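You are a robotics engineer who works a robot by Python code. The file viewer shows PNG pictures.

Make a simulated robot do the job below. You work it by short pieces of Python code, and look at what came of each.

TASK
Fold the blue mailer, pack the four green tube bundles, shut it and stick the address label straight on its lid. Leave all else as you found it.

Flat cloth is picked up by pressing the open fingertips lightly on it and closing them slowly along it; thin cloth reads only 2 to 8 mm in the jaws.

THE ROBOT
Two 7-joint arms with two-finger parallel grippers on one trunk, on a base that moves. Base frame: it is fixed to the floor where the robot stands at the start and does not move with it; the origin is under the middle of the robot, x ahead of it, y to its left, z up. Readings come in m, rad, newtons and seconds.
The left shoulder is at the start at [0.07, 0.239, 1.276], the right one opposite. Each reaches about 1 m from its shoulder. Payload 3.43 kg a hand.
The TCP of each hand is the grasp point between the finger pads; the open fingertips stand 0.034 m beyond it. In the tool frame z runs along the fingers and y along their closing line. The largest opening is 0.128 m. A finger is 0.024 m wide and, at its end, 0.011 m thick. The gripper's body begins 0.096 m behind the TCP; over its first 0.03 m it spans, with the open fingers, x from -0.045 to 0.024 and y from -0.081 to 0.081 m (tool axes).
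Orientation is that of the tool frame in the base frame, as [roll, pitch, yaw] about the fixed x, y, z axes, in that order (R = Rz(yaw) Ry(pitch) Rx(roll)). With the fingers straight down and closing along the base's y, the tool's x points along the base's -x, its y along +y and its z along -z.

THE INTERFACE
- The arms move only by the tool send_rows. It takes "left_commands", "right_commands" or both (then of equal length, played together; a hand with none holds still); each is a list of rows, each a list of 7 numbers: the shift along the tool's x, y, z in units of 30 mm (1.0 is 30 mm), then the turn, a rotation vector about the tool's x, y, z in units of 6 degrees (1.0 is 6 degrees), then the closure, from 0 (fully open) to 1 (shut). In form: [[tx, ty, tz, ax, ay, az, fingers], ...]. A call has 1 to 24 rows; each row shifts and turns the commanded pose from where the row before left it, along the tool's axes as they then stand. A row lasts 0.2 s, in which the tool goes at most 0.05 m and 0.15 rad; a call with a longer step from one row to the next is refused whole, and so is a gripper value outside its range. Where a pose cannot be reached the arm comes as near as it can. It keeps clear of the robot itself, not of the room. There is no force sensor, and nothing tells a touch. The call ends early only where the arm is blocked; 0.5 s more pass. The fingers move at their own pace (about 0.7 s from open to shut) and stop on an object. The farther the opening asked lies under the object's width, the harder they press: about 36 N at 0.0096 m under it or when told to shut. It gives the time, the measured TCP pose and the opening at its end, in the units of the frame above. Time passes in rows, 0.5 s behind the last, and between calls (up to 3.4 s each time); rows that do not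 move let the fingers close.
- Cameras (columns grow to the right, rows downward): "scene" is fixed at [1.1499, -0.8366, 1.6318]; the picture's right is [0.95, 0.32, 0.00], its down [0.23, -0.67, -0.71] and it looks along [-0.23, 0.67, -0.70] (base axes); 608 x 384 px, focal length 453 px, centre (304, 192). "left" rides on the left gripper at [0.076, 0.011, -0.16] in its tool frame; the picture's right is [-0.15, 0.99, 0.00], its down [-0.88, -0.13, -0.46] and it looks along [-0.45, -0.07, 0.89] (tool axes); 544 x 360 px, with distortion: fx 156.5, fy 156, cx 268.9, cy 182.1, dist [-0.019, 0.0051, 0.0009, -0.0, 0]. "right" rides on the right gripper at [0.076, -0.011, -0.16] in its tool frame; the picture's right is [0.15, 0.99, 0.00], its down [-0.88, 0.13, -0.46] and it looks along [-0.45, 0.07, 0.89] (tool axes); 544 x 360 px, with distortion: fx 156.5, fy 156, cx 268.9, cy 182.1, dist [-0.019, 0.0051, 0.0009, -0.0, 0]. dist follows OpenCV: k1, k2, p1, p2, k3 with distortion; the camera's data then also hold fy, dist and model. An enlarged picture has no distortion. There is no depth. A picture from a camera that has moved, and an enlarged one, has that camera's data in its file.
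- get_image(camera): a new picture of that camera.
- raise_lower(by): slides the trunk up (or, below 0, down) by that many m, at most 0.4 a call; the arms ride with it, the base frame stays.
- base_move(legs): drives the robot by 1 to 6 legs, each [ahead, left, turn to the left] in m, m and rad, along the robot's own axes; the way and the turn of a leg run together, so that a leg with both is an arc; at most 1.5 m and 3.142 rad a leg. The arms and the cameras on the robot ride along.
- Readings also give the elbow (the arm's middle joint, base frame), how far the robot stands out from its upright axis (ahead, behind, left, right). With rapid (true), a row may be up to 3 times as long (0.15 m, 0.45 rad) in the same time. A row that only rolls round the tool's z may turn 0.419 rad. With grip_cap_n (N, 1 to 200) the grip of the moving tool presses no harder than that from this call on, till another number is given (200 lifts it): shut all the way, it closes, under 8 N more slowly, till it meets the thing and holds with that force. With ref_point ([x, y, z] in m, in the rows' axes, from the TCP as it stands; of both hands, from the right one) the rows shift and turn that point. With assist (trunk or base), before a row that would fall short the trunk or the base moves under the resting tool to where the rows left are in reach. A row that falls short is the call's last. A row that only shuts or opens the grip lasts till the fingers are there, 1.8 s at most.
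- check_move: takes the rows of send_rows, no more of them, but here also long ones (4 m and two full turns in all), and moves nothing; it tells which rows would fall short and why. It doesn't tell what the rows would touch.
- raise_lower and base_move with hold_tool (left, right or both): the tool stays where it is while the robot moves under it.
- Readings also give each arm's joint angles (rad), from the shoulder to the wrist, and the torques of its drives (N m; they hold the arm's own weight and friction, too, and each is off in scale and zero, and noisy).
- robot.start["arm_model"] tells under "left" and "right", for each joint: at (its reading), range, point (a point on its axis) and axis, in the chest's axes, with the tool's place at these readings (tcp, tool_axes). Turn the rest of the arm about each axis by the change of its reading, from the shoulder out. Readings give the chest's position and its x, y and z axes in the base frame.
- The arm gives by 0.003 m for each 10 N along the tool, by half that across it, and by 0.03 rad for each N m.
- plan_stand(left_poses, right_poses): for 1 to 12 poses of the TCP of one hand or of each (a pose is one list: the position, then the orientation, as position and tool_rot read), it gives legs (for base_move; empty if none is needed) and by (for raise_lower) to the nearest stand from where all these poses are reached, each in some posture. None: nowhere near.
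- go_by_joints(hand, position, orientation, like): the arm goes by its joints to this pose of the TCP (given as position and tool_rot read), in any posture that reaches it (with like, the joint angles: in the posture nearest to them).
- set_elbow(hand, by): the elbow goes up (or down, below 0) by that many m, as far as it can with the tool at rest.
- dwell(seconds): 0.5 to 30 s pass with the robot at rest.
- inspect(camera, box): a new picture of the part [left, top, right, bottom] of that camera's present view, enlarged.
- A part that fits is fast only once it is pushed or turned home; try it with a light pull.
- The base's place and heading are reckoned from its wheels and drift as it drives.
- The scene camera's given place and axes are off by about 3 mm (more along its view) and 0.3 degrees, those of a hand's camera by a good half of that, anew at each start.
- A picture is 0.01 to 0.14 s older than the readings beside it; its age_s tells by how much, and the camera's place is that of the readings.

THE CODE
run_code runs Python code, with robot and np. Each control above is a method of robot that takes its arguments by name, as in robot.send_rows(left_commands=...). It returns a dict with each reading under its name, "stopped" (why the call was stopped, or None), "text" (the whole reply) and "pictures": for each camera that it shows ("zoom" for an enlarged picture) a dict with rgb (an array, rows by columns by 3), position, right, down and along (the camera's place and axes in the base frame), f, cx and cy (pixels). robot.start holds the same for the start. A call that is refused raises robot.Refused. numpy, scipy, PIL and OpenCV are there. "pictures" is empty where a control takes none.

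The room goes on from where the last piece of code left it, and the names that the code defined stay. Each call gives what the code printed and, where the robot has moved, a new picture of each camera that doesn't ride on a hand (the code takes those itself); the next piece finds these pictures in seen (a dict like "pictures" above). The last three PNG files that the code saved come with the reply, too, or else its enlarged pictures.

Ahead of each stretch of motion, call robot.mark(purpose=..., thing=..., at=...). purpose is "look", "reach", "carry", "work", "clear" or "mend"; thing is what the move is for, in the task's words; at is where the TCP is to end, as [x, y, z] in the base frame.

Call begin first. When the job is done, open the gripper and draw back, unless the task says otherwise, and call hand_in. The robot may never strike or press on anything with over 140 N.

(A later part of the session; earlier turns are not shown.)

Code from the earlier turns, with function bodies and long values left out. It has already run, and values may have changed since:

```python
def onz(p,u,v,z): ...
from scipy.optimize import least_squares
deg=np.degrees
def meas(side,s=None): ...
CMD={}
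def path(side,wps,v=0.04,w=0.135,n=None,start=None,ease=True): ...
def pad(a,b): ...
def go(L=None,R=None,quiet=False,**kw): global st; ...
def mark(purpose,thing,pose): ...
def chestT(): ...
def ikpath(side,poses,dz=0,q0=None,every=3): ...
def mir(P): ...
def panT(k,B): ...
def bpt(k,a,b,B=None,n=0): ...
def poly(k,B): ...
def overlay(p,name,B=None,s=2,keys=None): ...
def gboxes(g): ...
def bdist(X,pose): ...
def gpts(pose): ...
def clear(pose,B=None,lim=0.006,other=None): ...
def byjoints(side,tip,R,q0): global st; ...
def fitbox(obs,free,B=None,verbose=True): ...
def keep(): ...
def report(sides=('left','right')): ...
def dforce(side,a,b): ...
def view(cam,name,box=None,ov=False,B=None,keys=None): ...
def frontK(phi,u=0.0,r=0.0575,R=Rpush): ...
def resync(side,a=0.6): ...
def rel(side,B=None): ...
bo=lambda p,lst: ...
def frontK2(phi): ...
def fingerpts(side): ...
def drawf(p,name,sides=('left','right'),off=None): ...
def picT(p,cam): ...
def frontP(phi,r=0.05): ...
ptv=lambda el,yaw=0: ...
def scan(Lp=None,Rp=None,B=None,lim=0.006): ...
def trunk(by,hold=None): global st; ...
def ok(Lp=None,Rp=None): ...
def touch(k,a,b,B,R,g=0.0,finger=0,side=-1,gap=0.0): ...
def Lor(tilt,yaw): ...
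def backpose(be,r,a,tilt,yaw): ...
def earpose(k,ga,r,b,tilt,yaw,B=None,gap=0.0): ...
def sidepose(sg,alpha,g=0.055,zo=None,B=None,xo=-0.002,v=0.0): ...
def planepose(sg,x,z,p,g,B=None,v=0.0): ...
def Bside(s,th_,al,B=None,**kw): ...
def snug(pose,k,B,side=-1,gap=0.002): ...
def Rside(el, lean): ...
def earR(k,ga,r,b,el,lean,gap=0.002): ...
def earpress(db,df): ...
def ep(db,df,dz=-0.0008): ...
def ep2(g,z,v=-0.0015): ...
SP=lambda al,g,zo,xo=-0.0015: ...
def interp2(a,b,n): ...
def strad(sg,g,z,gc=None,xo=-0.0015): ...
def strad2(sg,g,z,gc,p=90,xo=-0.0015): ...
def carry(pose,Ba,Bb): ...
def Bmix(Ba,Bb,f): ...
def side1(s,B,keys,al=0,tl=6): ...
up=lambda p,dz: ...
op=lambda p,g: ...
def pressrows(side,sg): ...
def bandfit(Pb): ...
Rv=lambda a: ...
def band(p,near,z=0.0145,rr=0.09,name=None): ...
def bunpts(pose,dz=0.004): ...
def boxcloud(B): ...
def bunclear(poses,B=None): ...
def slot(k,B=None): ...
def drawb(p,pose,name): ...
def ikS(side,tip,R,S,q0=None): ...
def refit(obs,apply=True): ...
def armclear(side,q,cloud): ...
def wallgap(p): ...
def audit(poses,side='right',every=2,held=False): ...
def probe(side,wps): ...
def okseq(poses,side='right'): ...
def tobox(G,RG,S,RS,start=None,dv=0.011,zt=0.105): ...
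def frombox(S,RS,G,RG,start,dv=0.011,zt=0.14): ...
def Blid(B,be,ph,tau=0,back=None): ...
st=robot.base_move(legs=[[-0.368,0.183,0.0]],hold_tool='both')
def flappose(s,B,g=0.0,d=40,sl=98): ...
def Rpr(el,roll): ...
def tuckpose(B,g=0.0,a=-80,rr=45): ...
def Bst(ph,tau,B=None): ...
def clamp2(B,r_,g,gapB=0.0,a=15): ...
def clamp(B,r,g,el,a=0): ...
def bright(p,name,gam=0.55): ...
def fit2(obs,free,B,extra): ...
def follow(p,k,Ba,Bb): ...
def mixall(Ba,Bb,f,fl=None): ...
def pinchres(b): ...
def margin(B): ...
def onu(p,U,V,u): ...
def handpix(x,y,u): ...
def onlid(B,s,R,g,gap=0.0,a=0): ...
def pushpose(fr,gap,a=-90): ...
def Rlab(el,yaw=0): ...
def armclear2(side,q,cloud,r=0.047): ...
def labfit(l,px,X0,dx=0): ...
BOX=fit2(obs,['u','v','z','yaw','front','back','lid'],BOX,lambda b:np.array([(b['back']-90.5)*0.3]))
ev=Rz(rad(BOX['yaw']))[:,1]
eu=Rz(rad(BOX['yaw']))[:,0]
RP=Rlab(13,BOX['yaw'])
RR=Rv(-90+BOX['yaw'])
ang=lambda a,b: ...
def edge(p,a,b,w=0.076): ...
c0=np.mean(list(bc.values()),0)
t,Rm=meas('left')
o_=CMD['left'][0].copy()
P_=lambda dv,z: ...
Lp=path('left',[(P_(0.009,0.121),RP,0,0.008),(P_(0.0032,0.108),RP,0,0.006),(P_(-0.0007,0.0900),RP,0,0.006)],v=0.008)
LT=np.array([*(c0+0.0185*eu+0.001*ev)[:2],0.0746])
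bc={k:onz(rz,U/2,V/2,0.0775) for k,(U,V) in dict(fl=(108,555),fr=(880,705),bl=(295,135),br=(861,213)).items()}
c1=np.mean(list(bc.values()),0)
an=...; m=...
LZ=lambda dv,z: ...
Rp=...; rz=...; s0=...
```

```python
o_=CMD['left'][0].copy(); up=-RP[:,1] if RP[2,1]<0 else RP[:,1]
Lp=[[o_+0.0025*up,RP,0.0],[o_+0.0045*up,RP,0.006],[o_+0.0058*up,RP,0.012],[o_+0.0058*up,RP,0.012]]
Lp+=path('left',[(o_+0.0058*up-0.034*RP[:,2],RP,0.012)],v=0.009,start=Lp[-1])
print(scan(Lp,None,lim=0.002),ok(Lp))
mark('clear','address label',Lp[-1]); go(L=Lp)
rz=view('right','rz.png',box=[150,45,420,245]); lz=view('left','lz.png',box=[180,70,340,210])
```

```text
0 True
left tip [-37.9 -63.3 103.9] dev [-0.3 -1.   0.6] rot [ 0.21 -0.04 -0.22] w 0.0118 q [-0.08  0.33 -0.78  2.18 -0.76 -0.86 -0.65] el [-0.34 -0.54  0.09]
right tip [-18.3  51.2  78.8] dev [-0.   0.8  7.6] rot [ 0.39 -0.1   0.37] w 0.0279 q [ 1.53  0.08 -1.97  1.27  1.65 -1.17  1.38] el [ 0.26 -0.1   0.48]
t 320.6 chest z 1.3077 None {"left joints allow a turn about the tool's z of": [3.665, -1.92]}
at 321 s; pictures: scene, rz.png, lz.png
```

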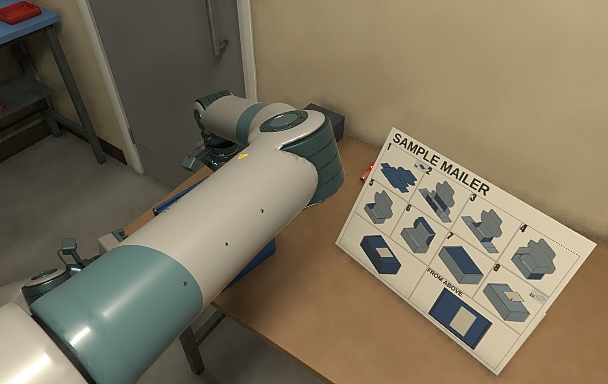

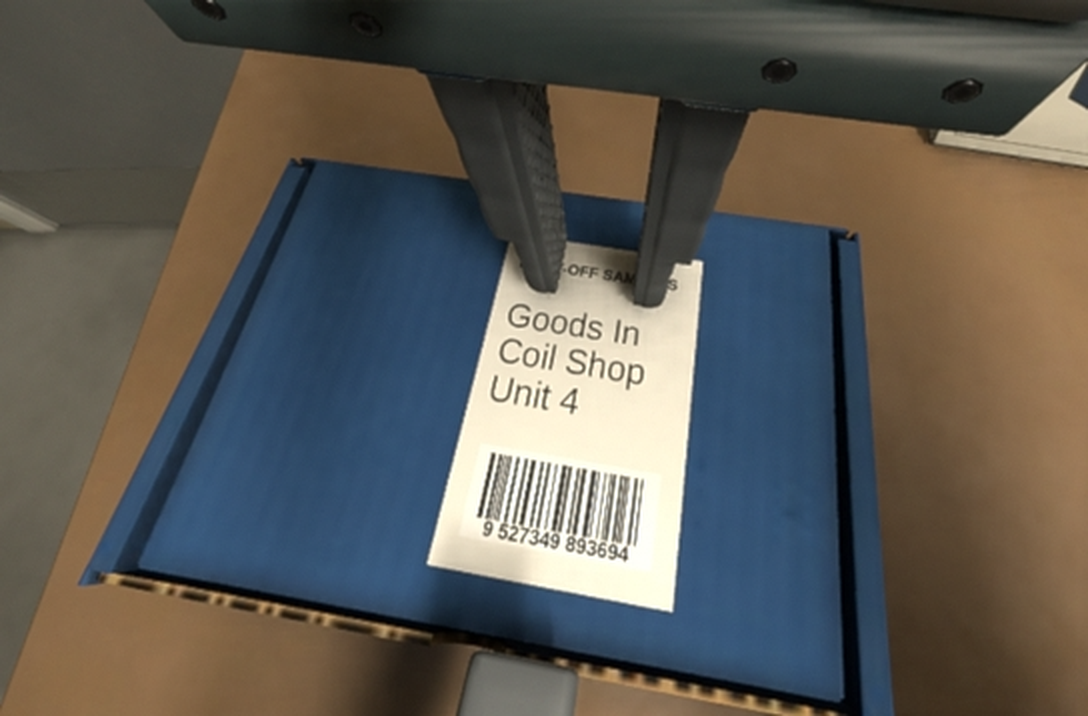

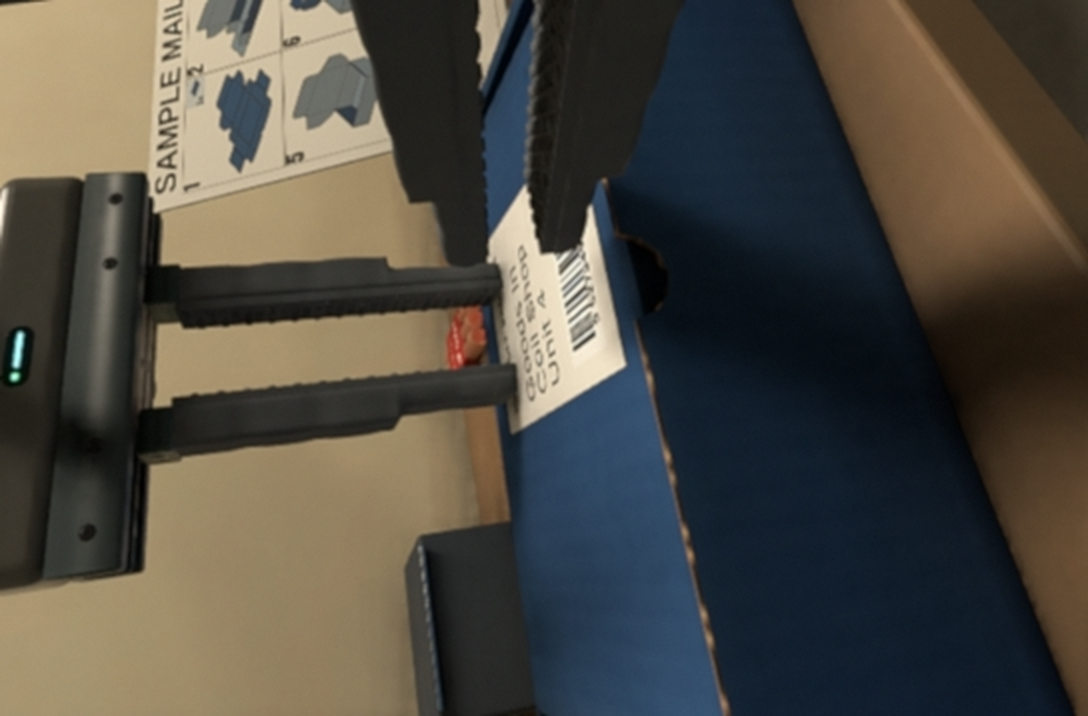

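```python
def dab(dv0,dv,start,dz=0):
    z=0.0712-0.029*(0.043-dv)+dz; zt=z+0.017; g=0.028
    return [[LZ(dv0,zt-0.005),RR,g],[LZ(dv0*0.8+dv*0.2,zt+0.002),RR,g],[LZ(dv0*0.2+dv*0.8,zt+0.001),RR,g],[LZ(dv,zt-0.005),RR,g],[LZ(dv,z+0.005),RR,g],[LZ(dv,z),RR,g],[LZ(dv,z),RR,g],[LZ(dv,z),RR,g]]
Rp=dab(0.043,0.021,None)+dab(0.021,0.0,None)
o_=CMD['left'][0].copy(); Lend=np.array([-0.235,-0.075,0.17])
Lp=path('left',[(o_+[-0.03,-0.004,0.03],RP,0.03),(Lend,Rlab(20,-10),0.128)],v=0.025)
print(len(Lp),len(Rp),scan(Lp,None,lim=0.004),[c for a,b in zip(*pad(Lp,Rp)) for c in clear(a,BOX,-1,other=b)],ok(Lp,Rp)); ikpath('left',Lp);
```

```text
10 16 0 [] True
0 [-0.06  0.34 -0.79  2.2  -0.73 -0.89 -0.67] 0.0 0.31 [-0.34 -0.54  0.09]
3 [-0.04  0.49 -0.73  2.36 -0.57 -0.98 -0.71] 0.0 0.16 [-0.4  -0.53  0.11]
6 [-0.05  0.67 -0.64  2.45 -0.39 -1.01 -0.67] 0.0 0.06 [-0.47 -0.53  0.16]
9 [-0.1   0.87 -0.52  2.47 -0.26 -0.94 -0.58] 0.0 0.04 [-0.54 -0.54  0.22]
at 321 s; pictures: scene
```

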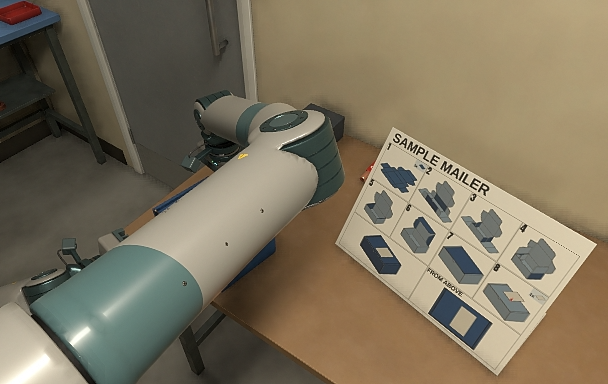

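```python
Lend=np.array([-0.26,-0.03,0.18])
Lp=path('left',[(o_+[-0.04,0.0,0.032],RP,0.03),(Lend,Rlab(20,-10),0.128)],v=0.025)
bad=scan(Lp,None,lim=0.004); hb=[c for a,b in zip(*pad(Lp,Rp)) for c in clear(a,BOX,-1,other=b)]; print(bad,hb)
if not bad and not hb and ok(Lp,Rp):
    mark('work','address label',Rp[-1]); go(L=Lp,R=Rp); print(dforce('right',s0,st)[0])
    rz=view('right','rz.png',box=[140,20,420,230]); lz=view('left','lz.png',box=[160,20,380,200])
```

```text
0 []
left tip [-260.8  -30.8  180.3] dev [-0.8 -0.8  0.3] rot [-0.01  0.   -0.31] w 0.1276 q [-0.02  0.92 -0.49  2.38 -0.15 -0.87 -0.57] el [-0.55 -0.51  0.24]
right tip [-24.9   8.2  76.4] dev [1.1 0.1 6.4] rot [ 0.39 -0.1   0.37] w 0.0278 q [ 1.54  0.1  -1.99  1.43  1.59 -1.15  1.52] el [ 0.27 -0.1   0.48]
t 324.1 chest z 1.3117 None {"left joints allow a turn about the tool's z of": [3.142, -3.491], "right joints allow a turn about the tool's z of": [1.571, -4.363]}
[  0.2809  -1.1781 -10.9281]
at 324 s; pictures: scene, rz.png, lz.png
```

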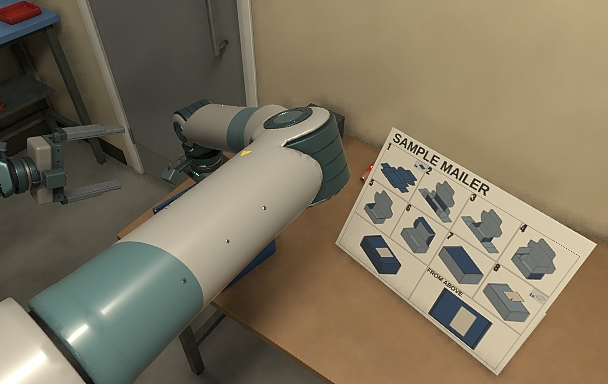

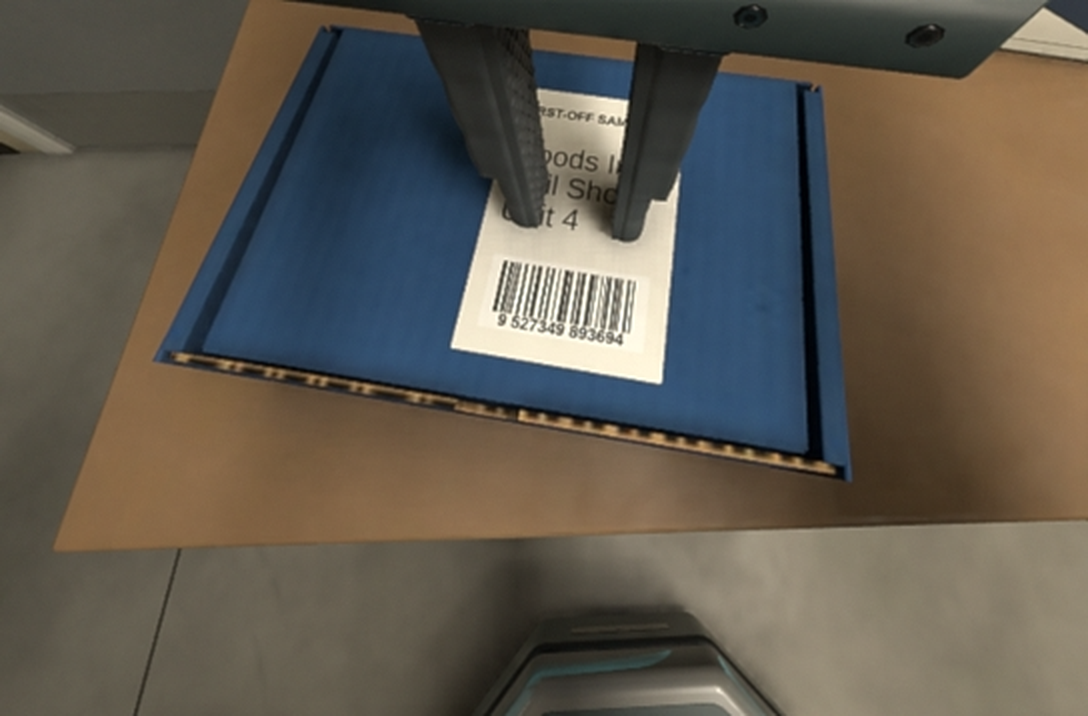

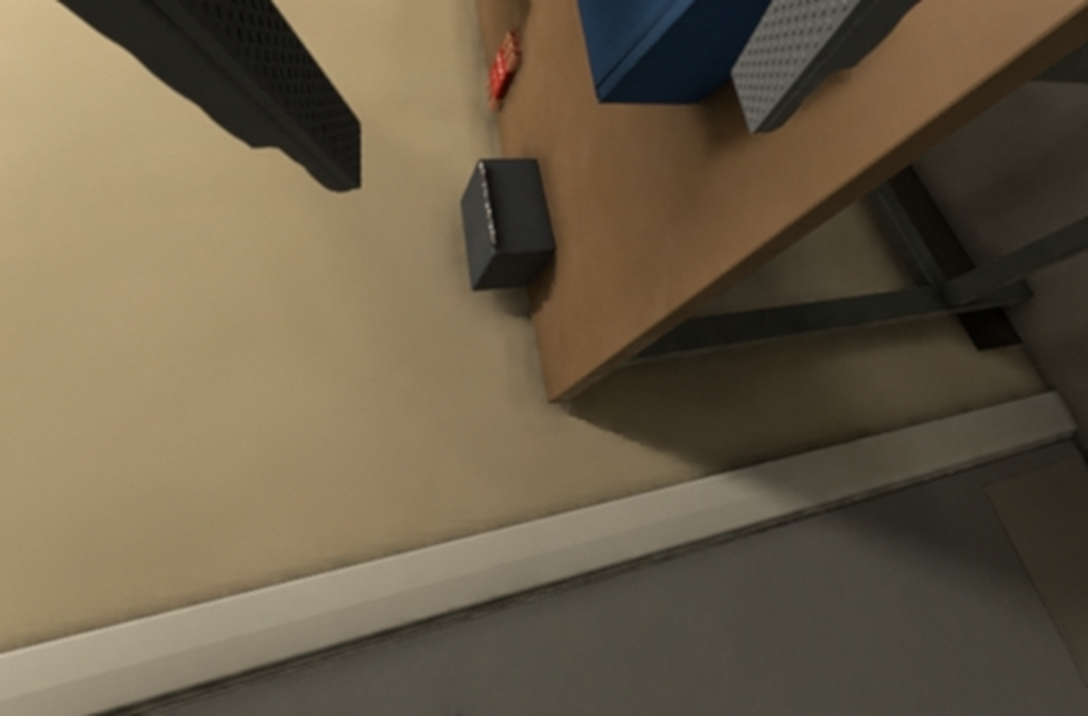

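```python
Rp=dab(0.0,-0.022,None,-0.0005)+dab(-0.022,-0.044,None,-0.001)
if ok(None,Rp):
    mark('work','address label',Rp[-1]); go(R=Rp); print(dforce('right',s0,st)[0])
    rz=view('right','rz.png',box=[140,20,420,230])
```

```text
left tip [-260.9  -31.   180.5] dev [-0.9 -1.   0.5] rot [-0.01  0.   -0.31] w 0.1276 q [-0.01  0.93 -0.49  2.38 -0.15 -0.87 -0.56] el [-0.55 -0.51  0.24]
right tip [-33.7 -34.6  75. ] dev [0.3 0.6 7.3] rot [ 0.5  -0.13  0.37] w 0.0278 q [ 1.56  0.1  -2.    1.57  1.54 -1.13  1.67] el [ 0.27 -0.1   0.49]
t 327.3 chest z 1.3108 None {"right joints allow a turn about the tool's z of": [1.222, -4.538]}
[ -0.2831  -1.3843 -16.327 ]
at 327 s; pictures: scene, rz.png
```

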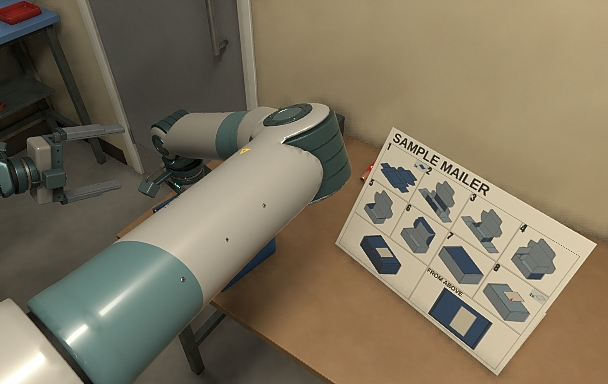

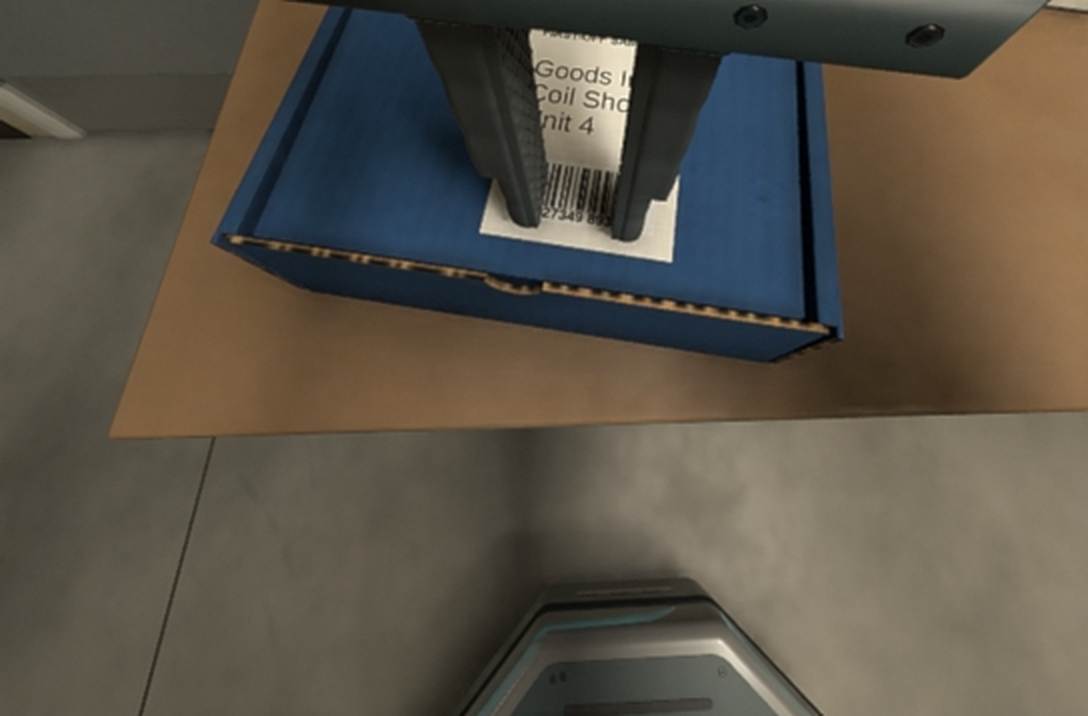

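```python
Rp=path('right',[(LZ(-0.044,0.095),RR,0.028,0.014),(np.array([0.0,-0.02,0.18]),RR,0.128)],v=0.03)
print([round(p[2],3) for p in Rp],[round(p[0][2],3) for p in Rp])
for p in Rp:
    p[2]=0.028 if p[0][2]<0.108 else p[2]
Rp[-1][2]=0.128
if ok(None,Rp):
    mark('clear','address label',Rp[-1]); go(R=Rp)
    r=view('right','r.png'); rz=view('right','rz.png',box=[200,95,400,235]); l=view('left','l.png')
```

```text
[0.028, 0.028, 0.033, 0.06, 0.087, 0.114, 0.128] [np.float64(0.072), np.float64(0.083), np.float64(0.098), np.float64(0.116), np.float64(0.139), np.float64(0.165), np.float64(0.18)]
left tip [-260.8  -31.2  178.9] dev [-0.8 -1.2 -1.1] rot [-0.02 -0.06 -0.25] w 0.1276 q [-0.01  0.94 -0.49  2.39 -0.14 -0.88 -0.56] el [-0.55 -0.51  0.24]
right tip [ -0.5 -19.9 179.3] dev [-0.5  0.1 -0.7] rot [ 0.34 -0.03  0.37] w 0.1278 q [ 1.72  0.2  -1.92  1.67  1.69 -1.24  1.61] el [ 0.32 -0.1   0.56]
t 329.3 chest z 1.3083 None {"right joints allow a turn about the tool's z of": [1.396, -4.538]}
at 329 s; pictures: scene, r.png, rz.png, l.png
```

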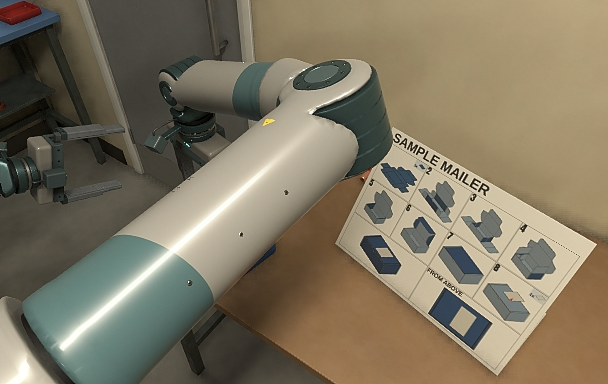

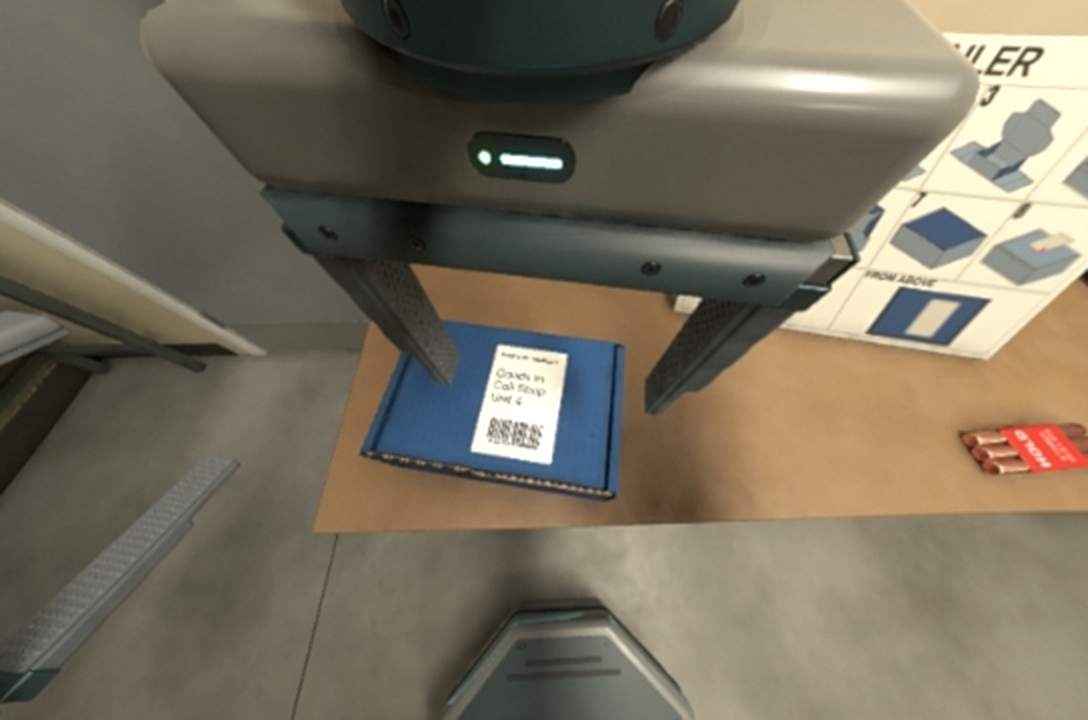

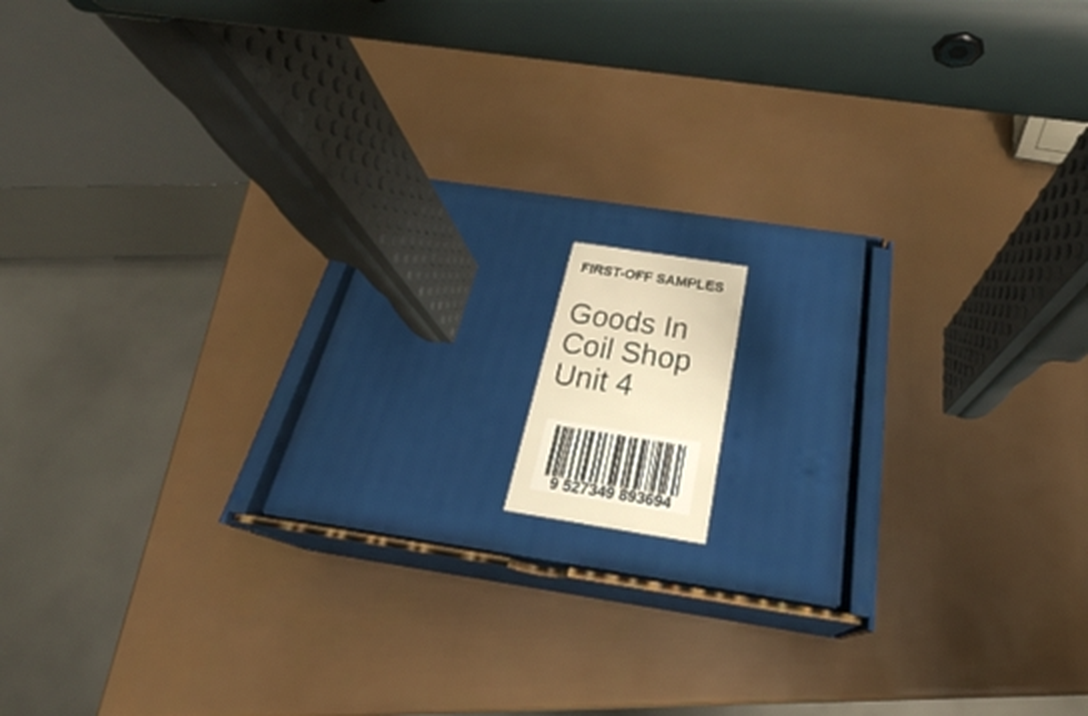

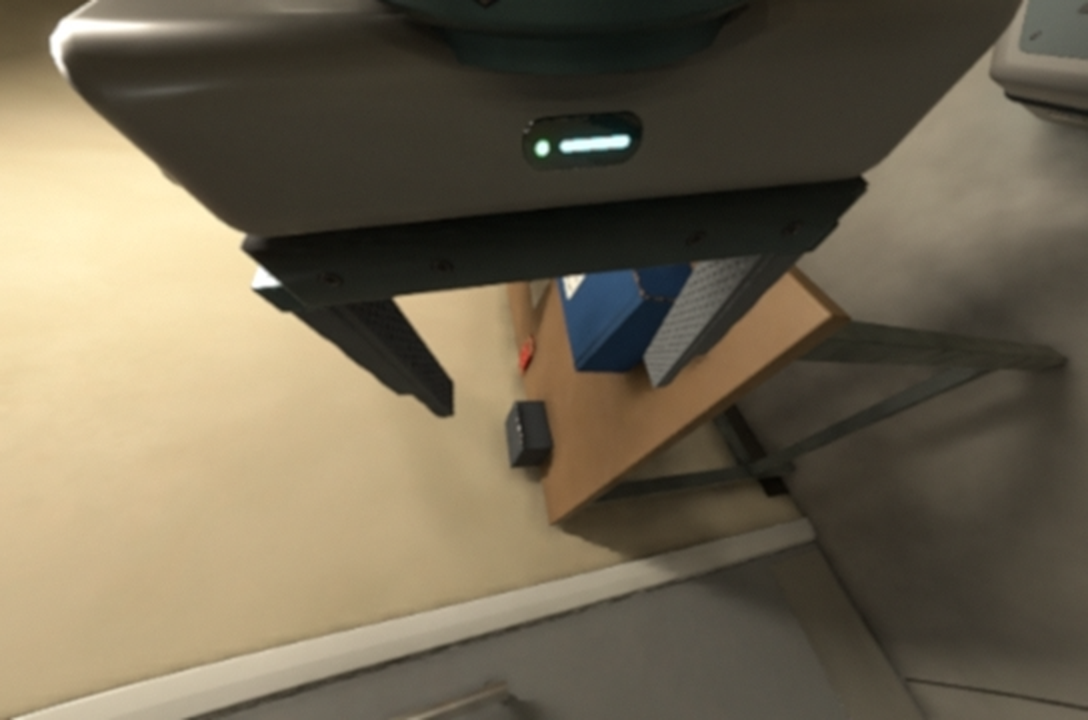

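```python
Lc={k:onz(rz,U/2,V/2,z) for k,(U,V,z) in dict(fl=(503,510,.0735),fr=(706,544,.0735),bl=(573,241,.0765),br=(748,266,.0765)).items()}
bc={k:onz(rz,U/2,V/2,0.0775) for k,(U,V) in dict(fl=(219,521),fr=(873,631),br=(891,243)).items()}
print('label',[round(x,2) for x in(ang(Lc['fl'],Lc['fr']),ang(Lc['bl'],Lc['br']),ang(Lc['fl'],Lc['bl'])-90,ang(Lc['fr'],Lc['br'])-90)],'box',round(ang(bc['fl'],bc['fr']),2),round(ang(bc['fr'],bc['br'])-90,2))
cc=(bc['fl']+bc['br'])/2
print({k:np.round([(x-cc)@eu*1000,(x-cc)@ev*1000],1).tolist() for k,x in Lc.items()})
Rp=path('right',[(np.array([0.17,-0.13,0.22]),RR,0.128)],v=0.035)
ikpath('right',Rp)
if ok(None,Rp):
    mark('clear','blue mailer',Rp[-1]); go(R=Rp)
    r=view('right','r.png'); rz=view('right','rz.png',box=[290,130,470,250]); s=view('scene','s.png')
```

```text
label [np.float64(-10.82), np.float64(-10.9), np.float64(-10.69), np.float64(-10.84)] box -10.58 -10.27
{'fl': [-18.3, -56.4], 'fr': [57.4, -56.9], 'bl': [-17.8, 57.0], 'br': [58.2, 56.4]}
0 [ 1.7   0.25 -1.89  1.71  1.66 -1.27  1.62] 0.0 0.65 [ 0.33 -0.11  0.55]
3 [ 1.71  0.49 -1.84  2.01  1.59 -1.33  1.7 ] 0.0 0.5 [ 0.42 -0.13  0.55]
6 [ 1.71  0.69 -1.8   2.22  1.58 -1.39  1.72] 0.0 0.29 [ 0.5  -0.17  0.55]
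left tip [-260.5  -30.9  178.8] dev [-0.5 -0.9 -1.2] rot [ 0.    0.06 -0.25] w 0.1276 q [-0.01  0.93 -0.49  2.39 -0.14 -0.87 -0.56] el [-0.55 -0.51  0.24]
right tip [ 169.  -129.3  218.4] dev [-1.   0.7 -1.6] rot [ 0.34 -0.03  0.37] w 0.1278 q [ 1.86  0.64 -1.99  2.24  1.6  -1.24  1.74] el [ 0.49 -0.17  0.6 ]
t 331.3 chest z 1.3082 None {"right joints allow a turn about the tool's z of": [1.222, -4.712]}
at 331 s; pictures: scene, r.png, rz.png, s.png
```

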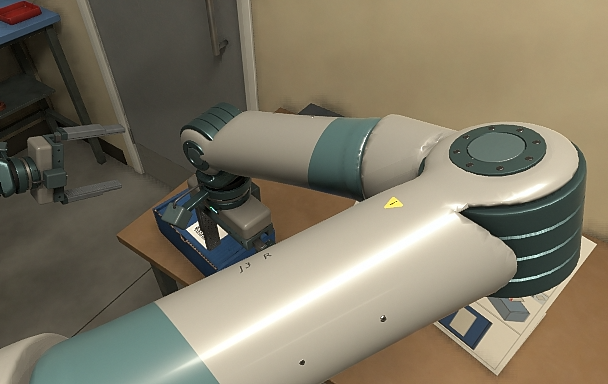

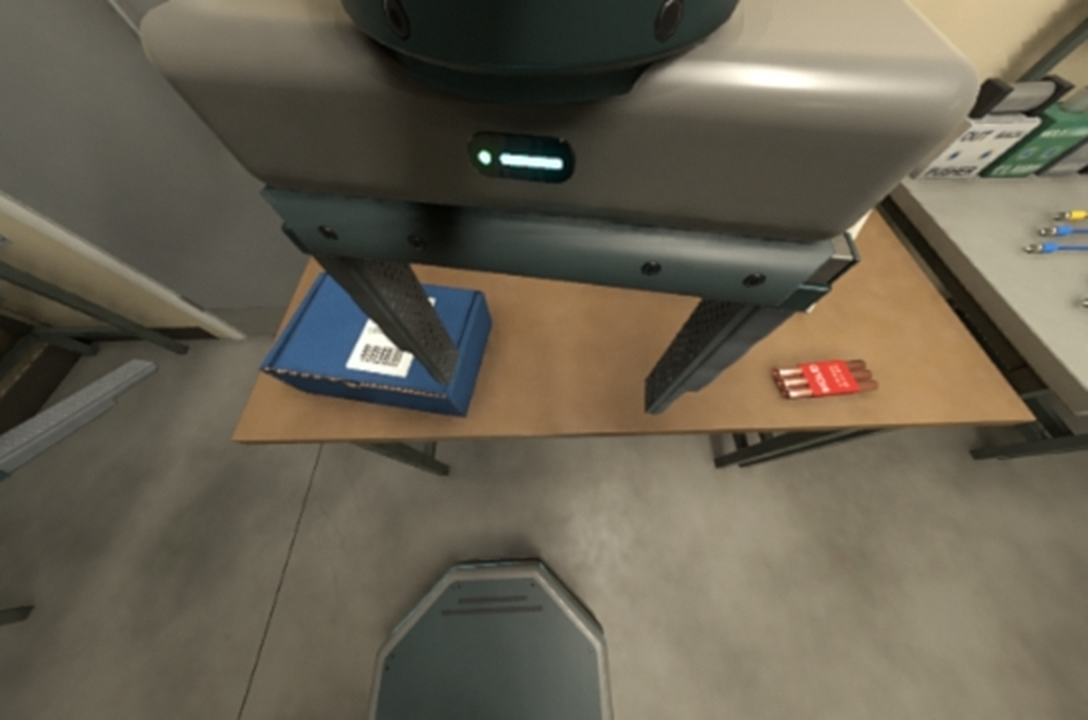

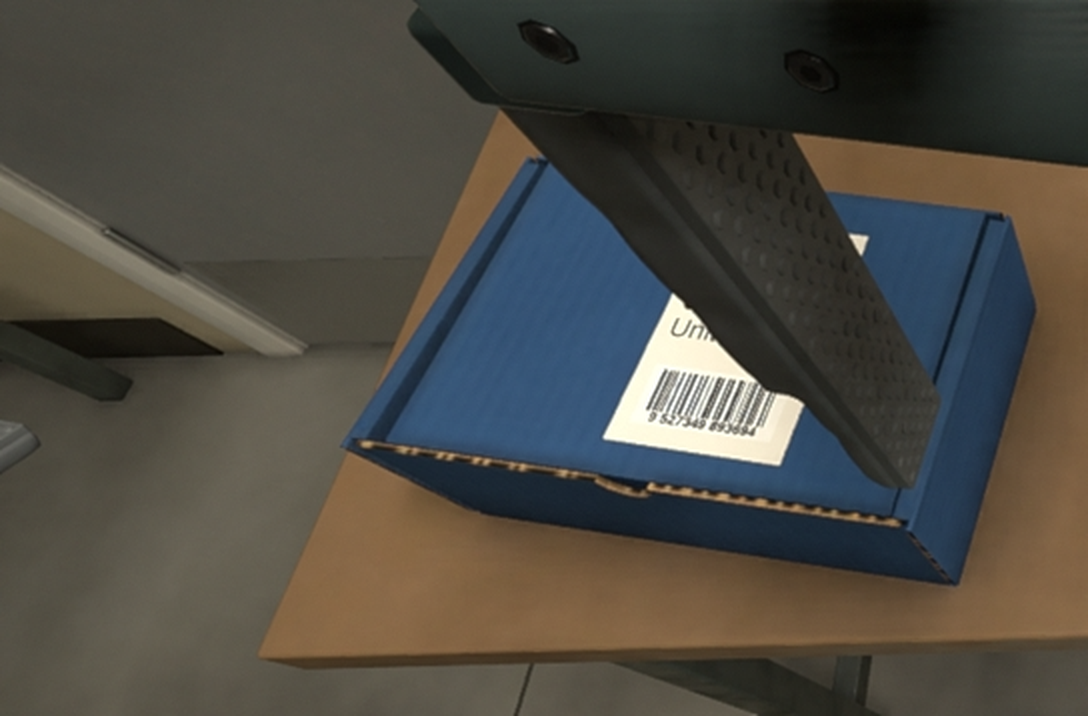

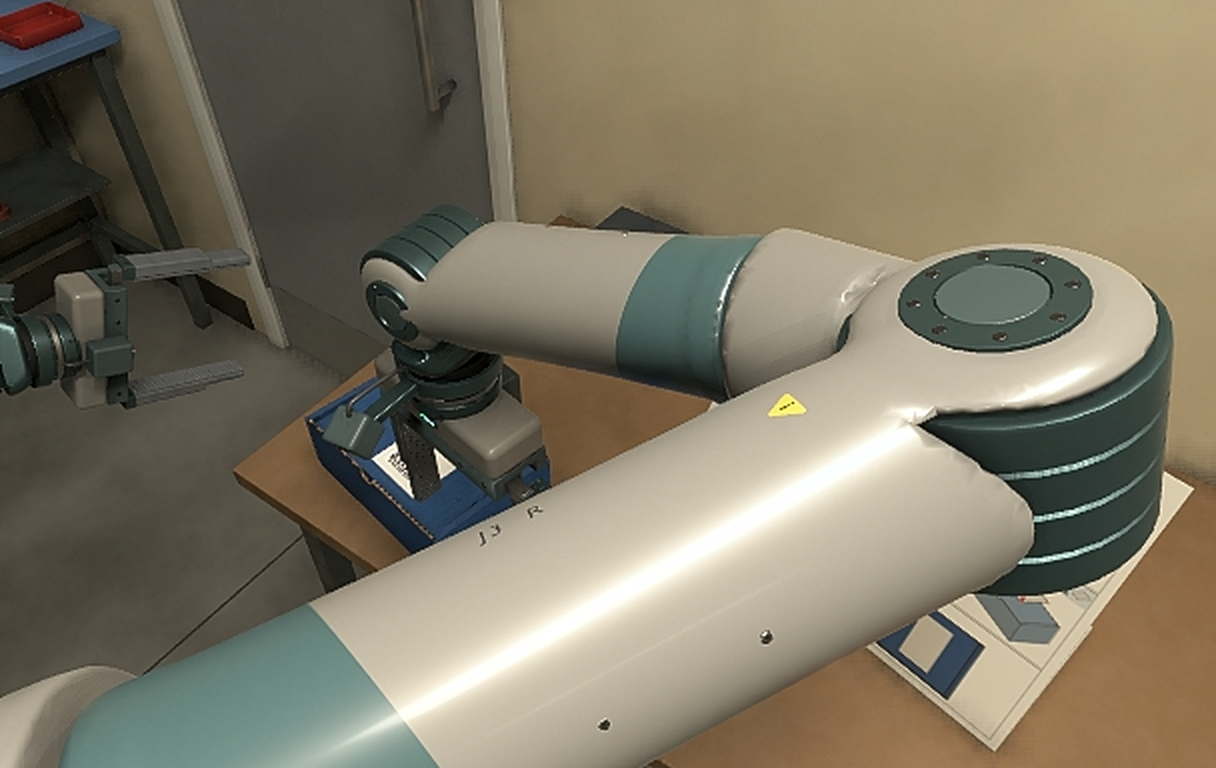

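Request:
hand_in()

```text
Handed in.
```

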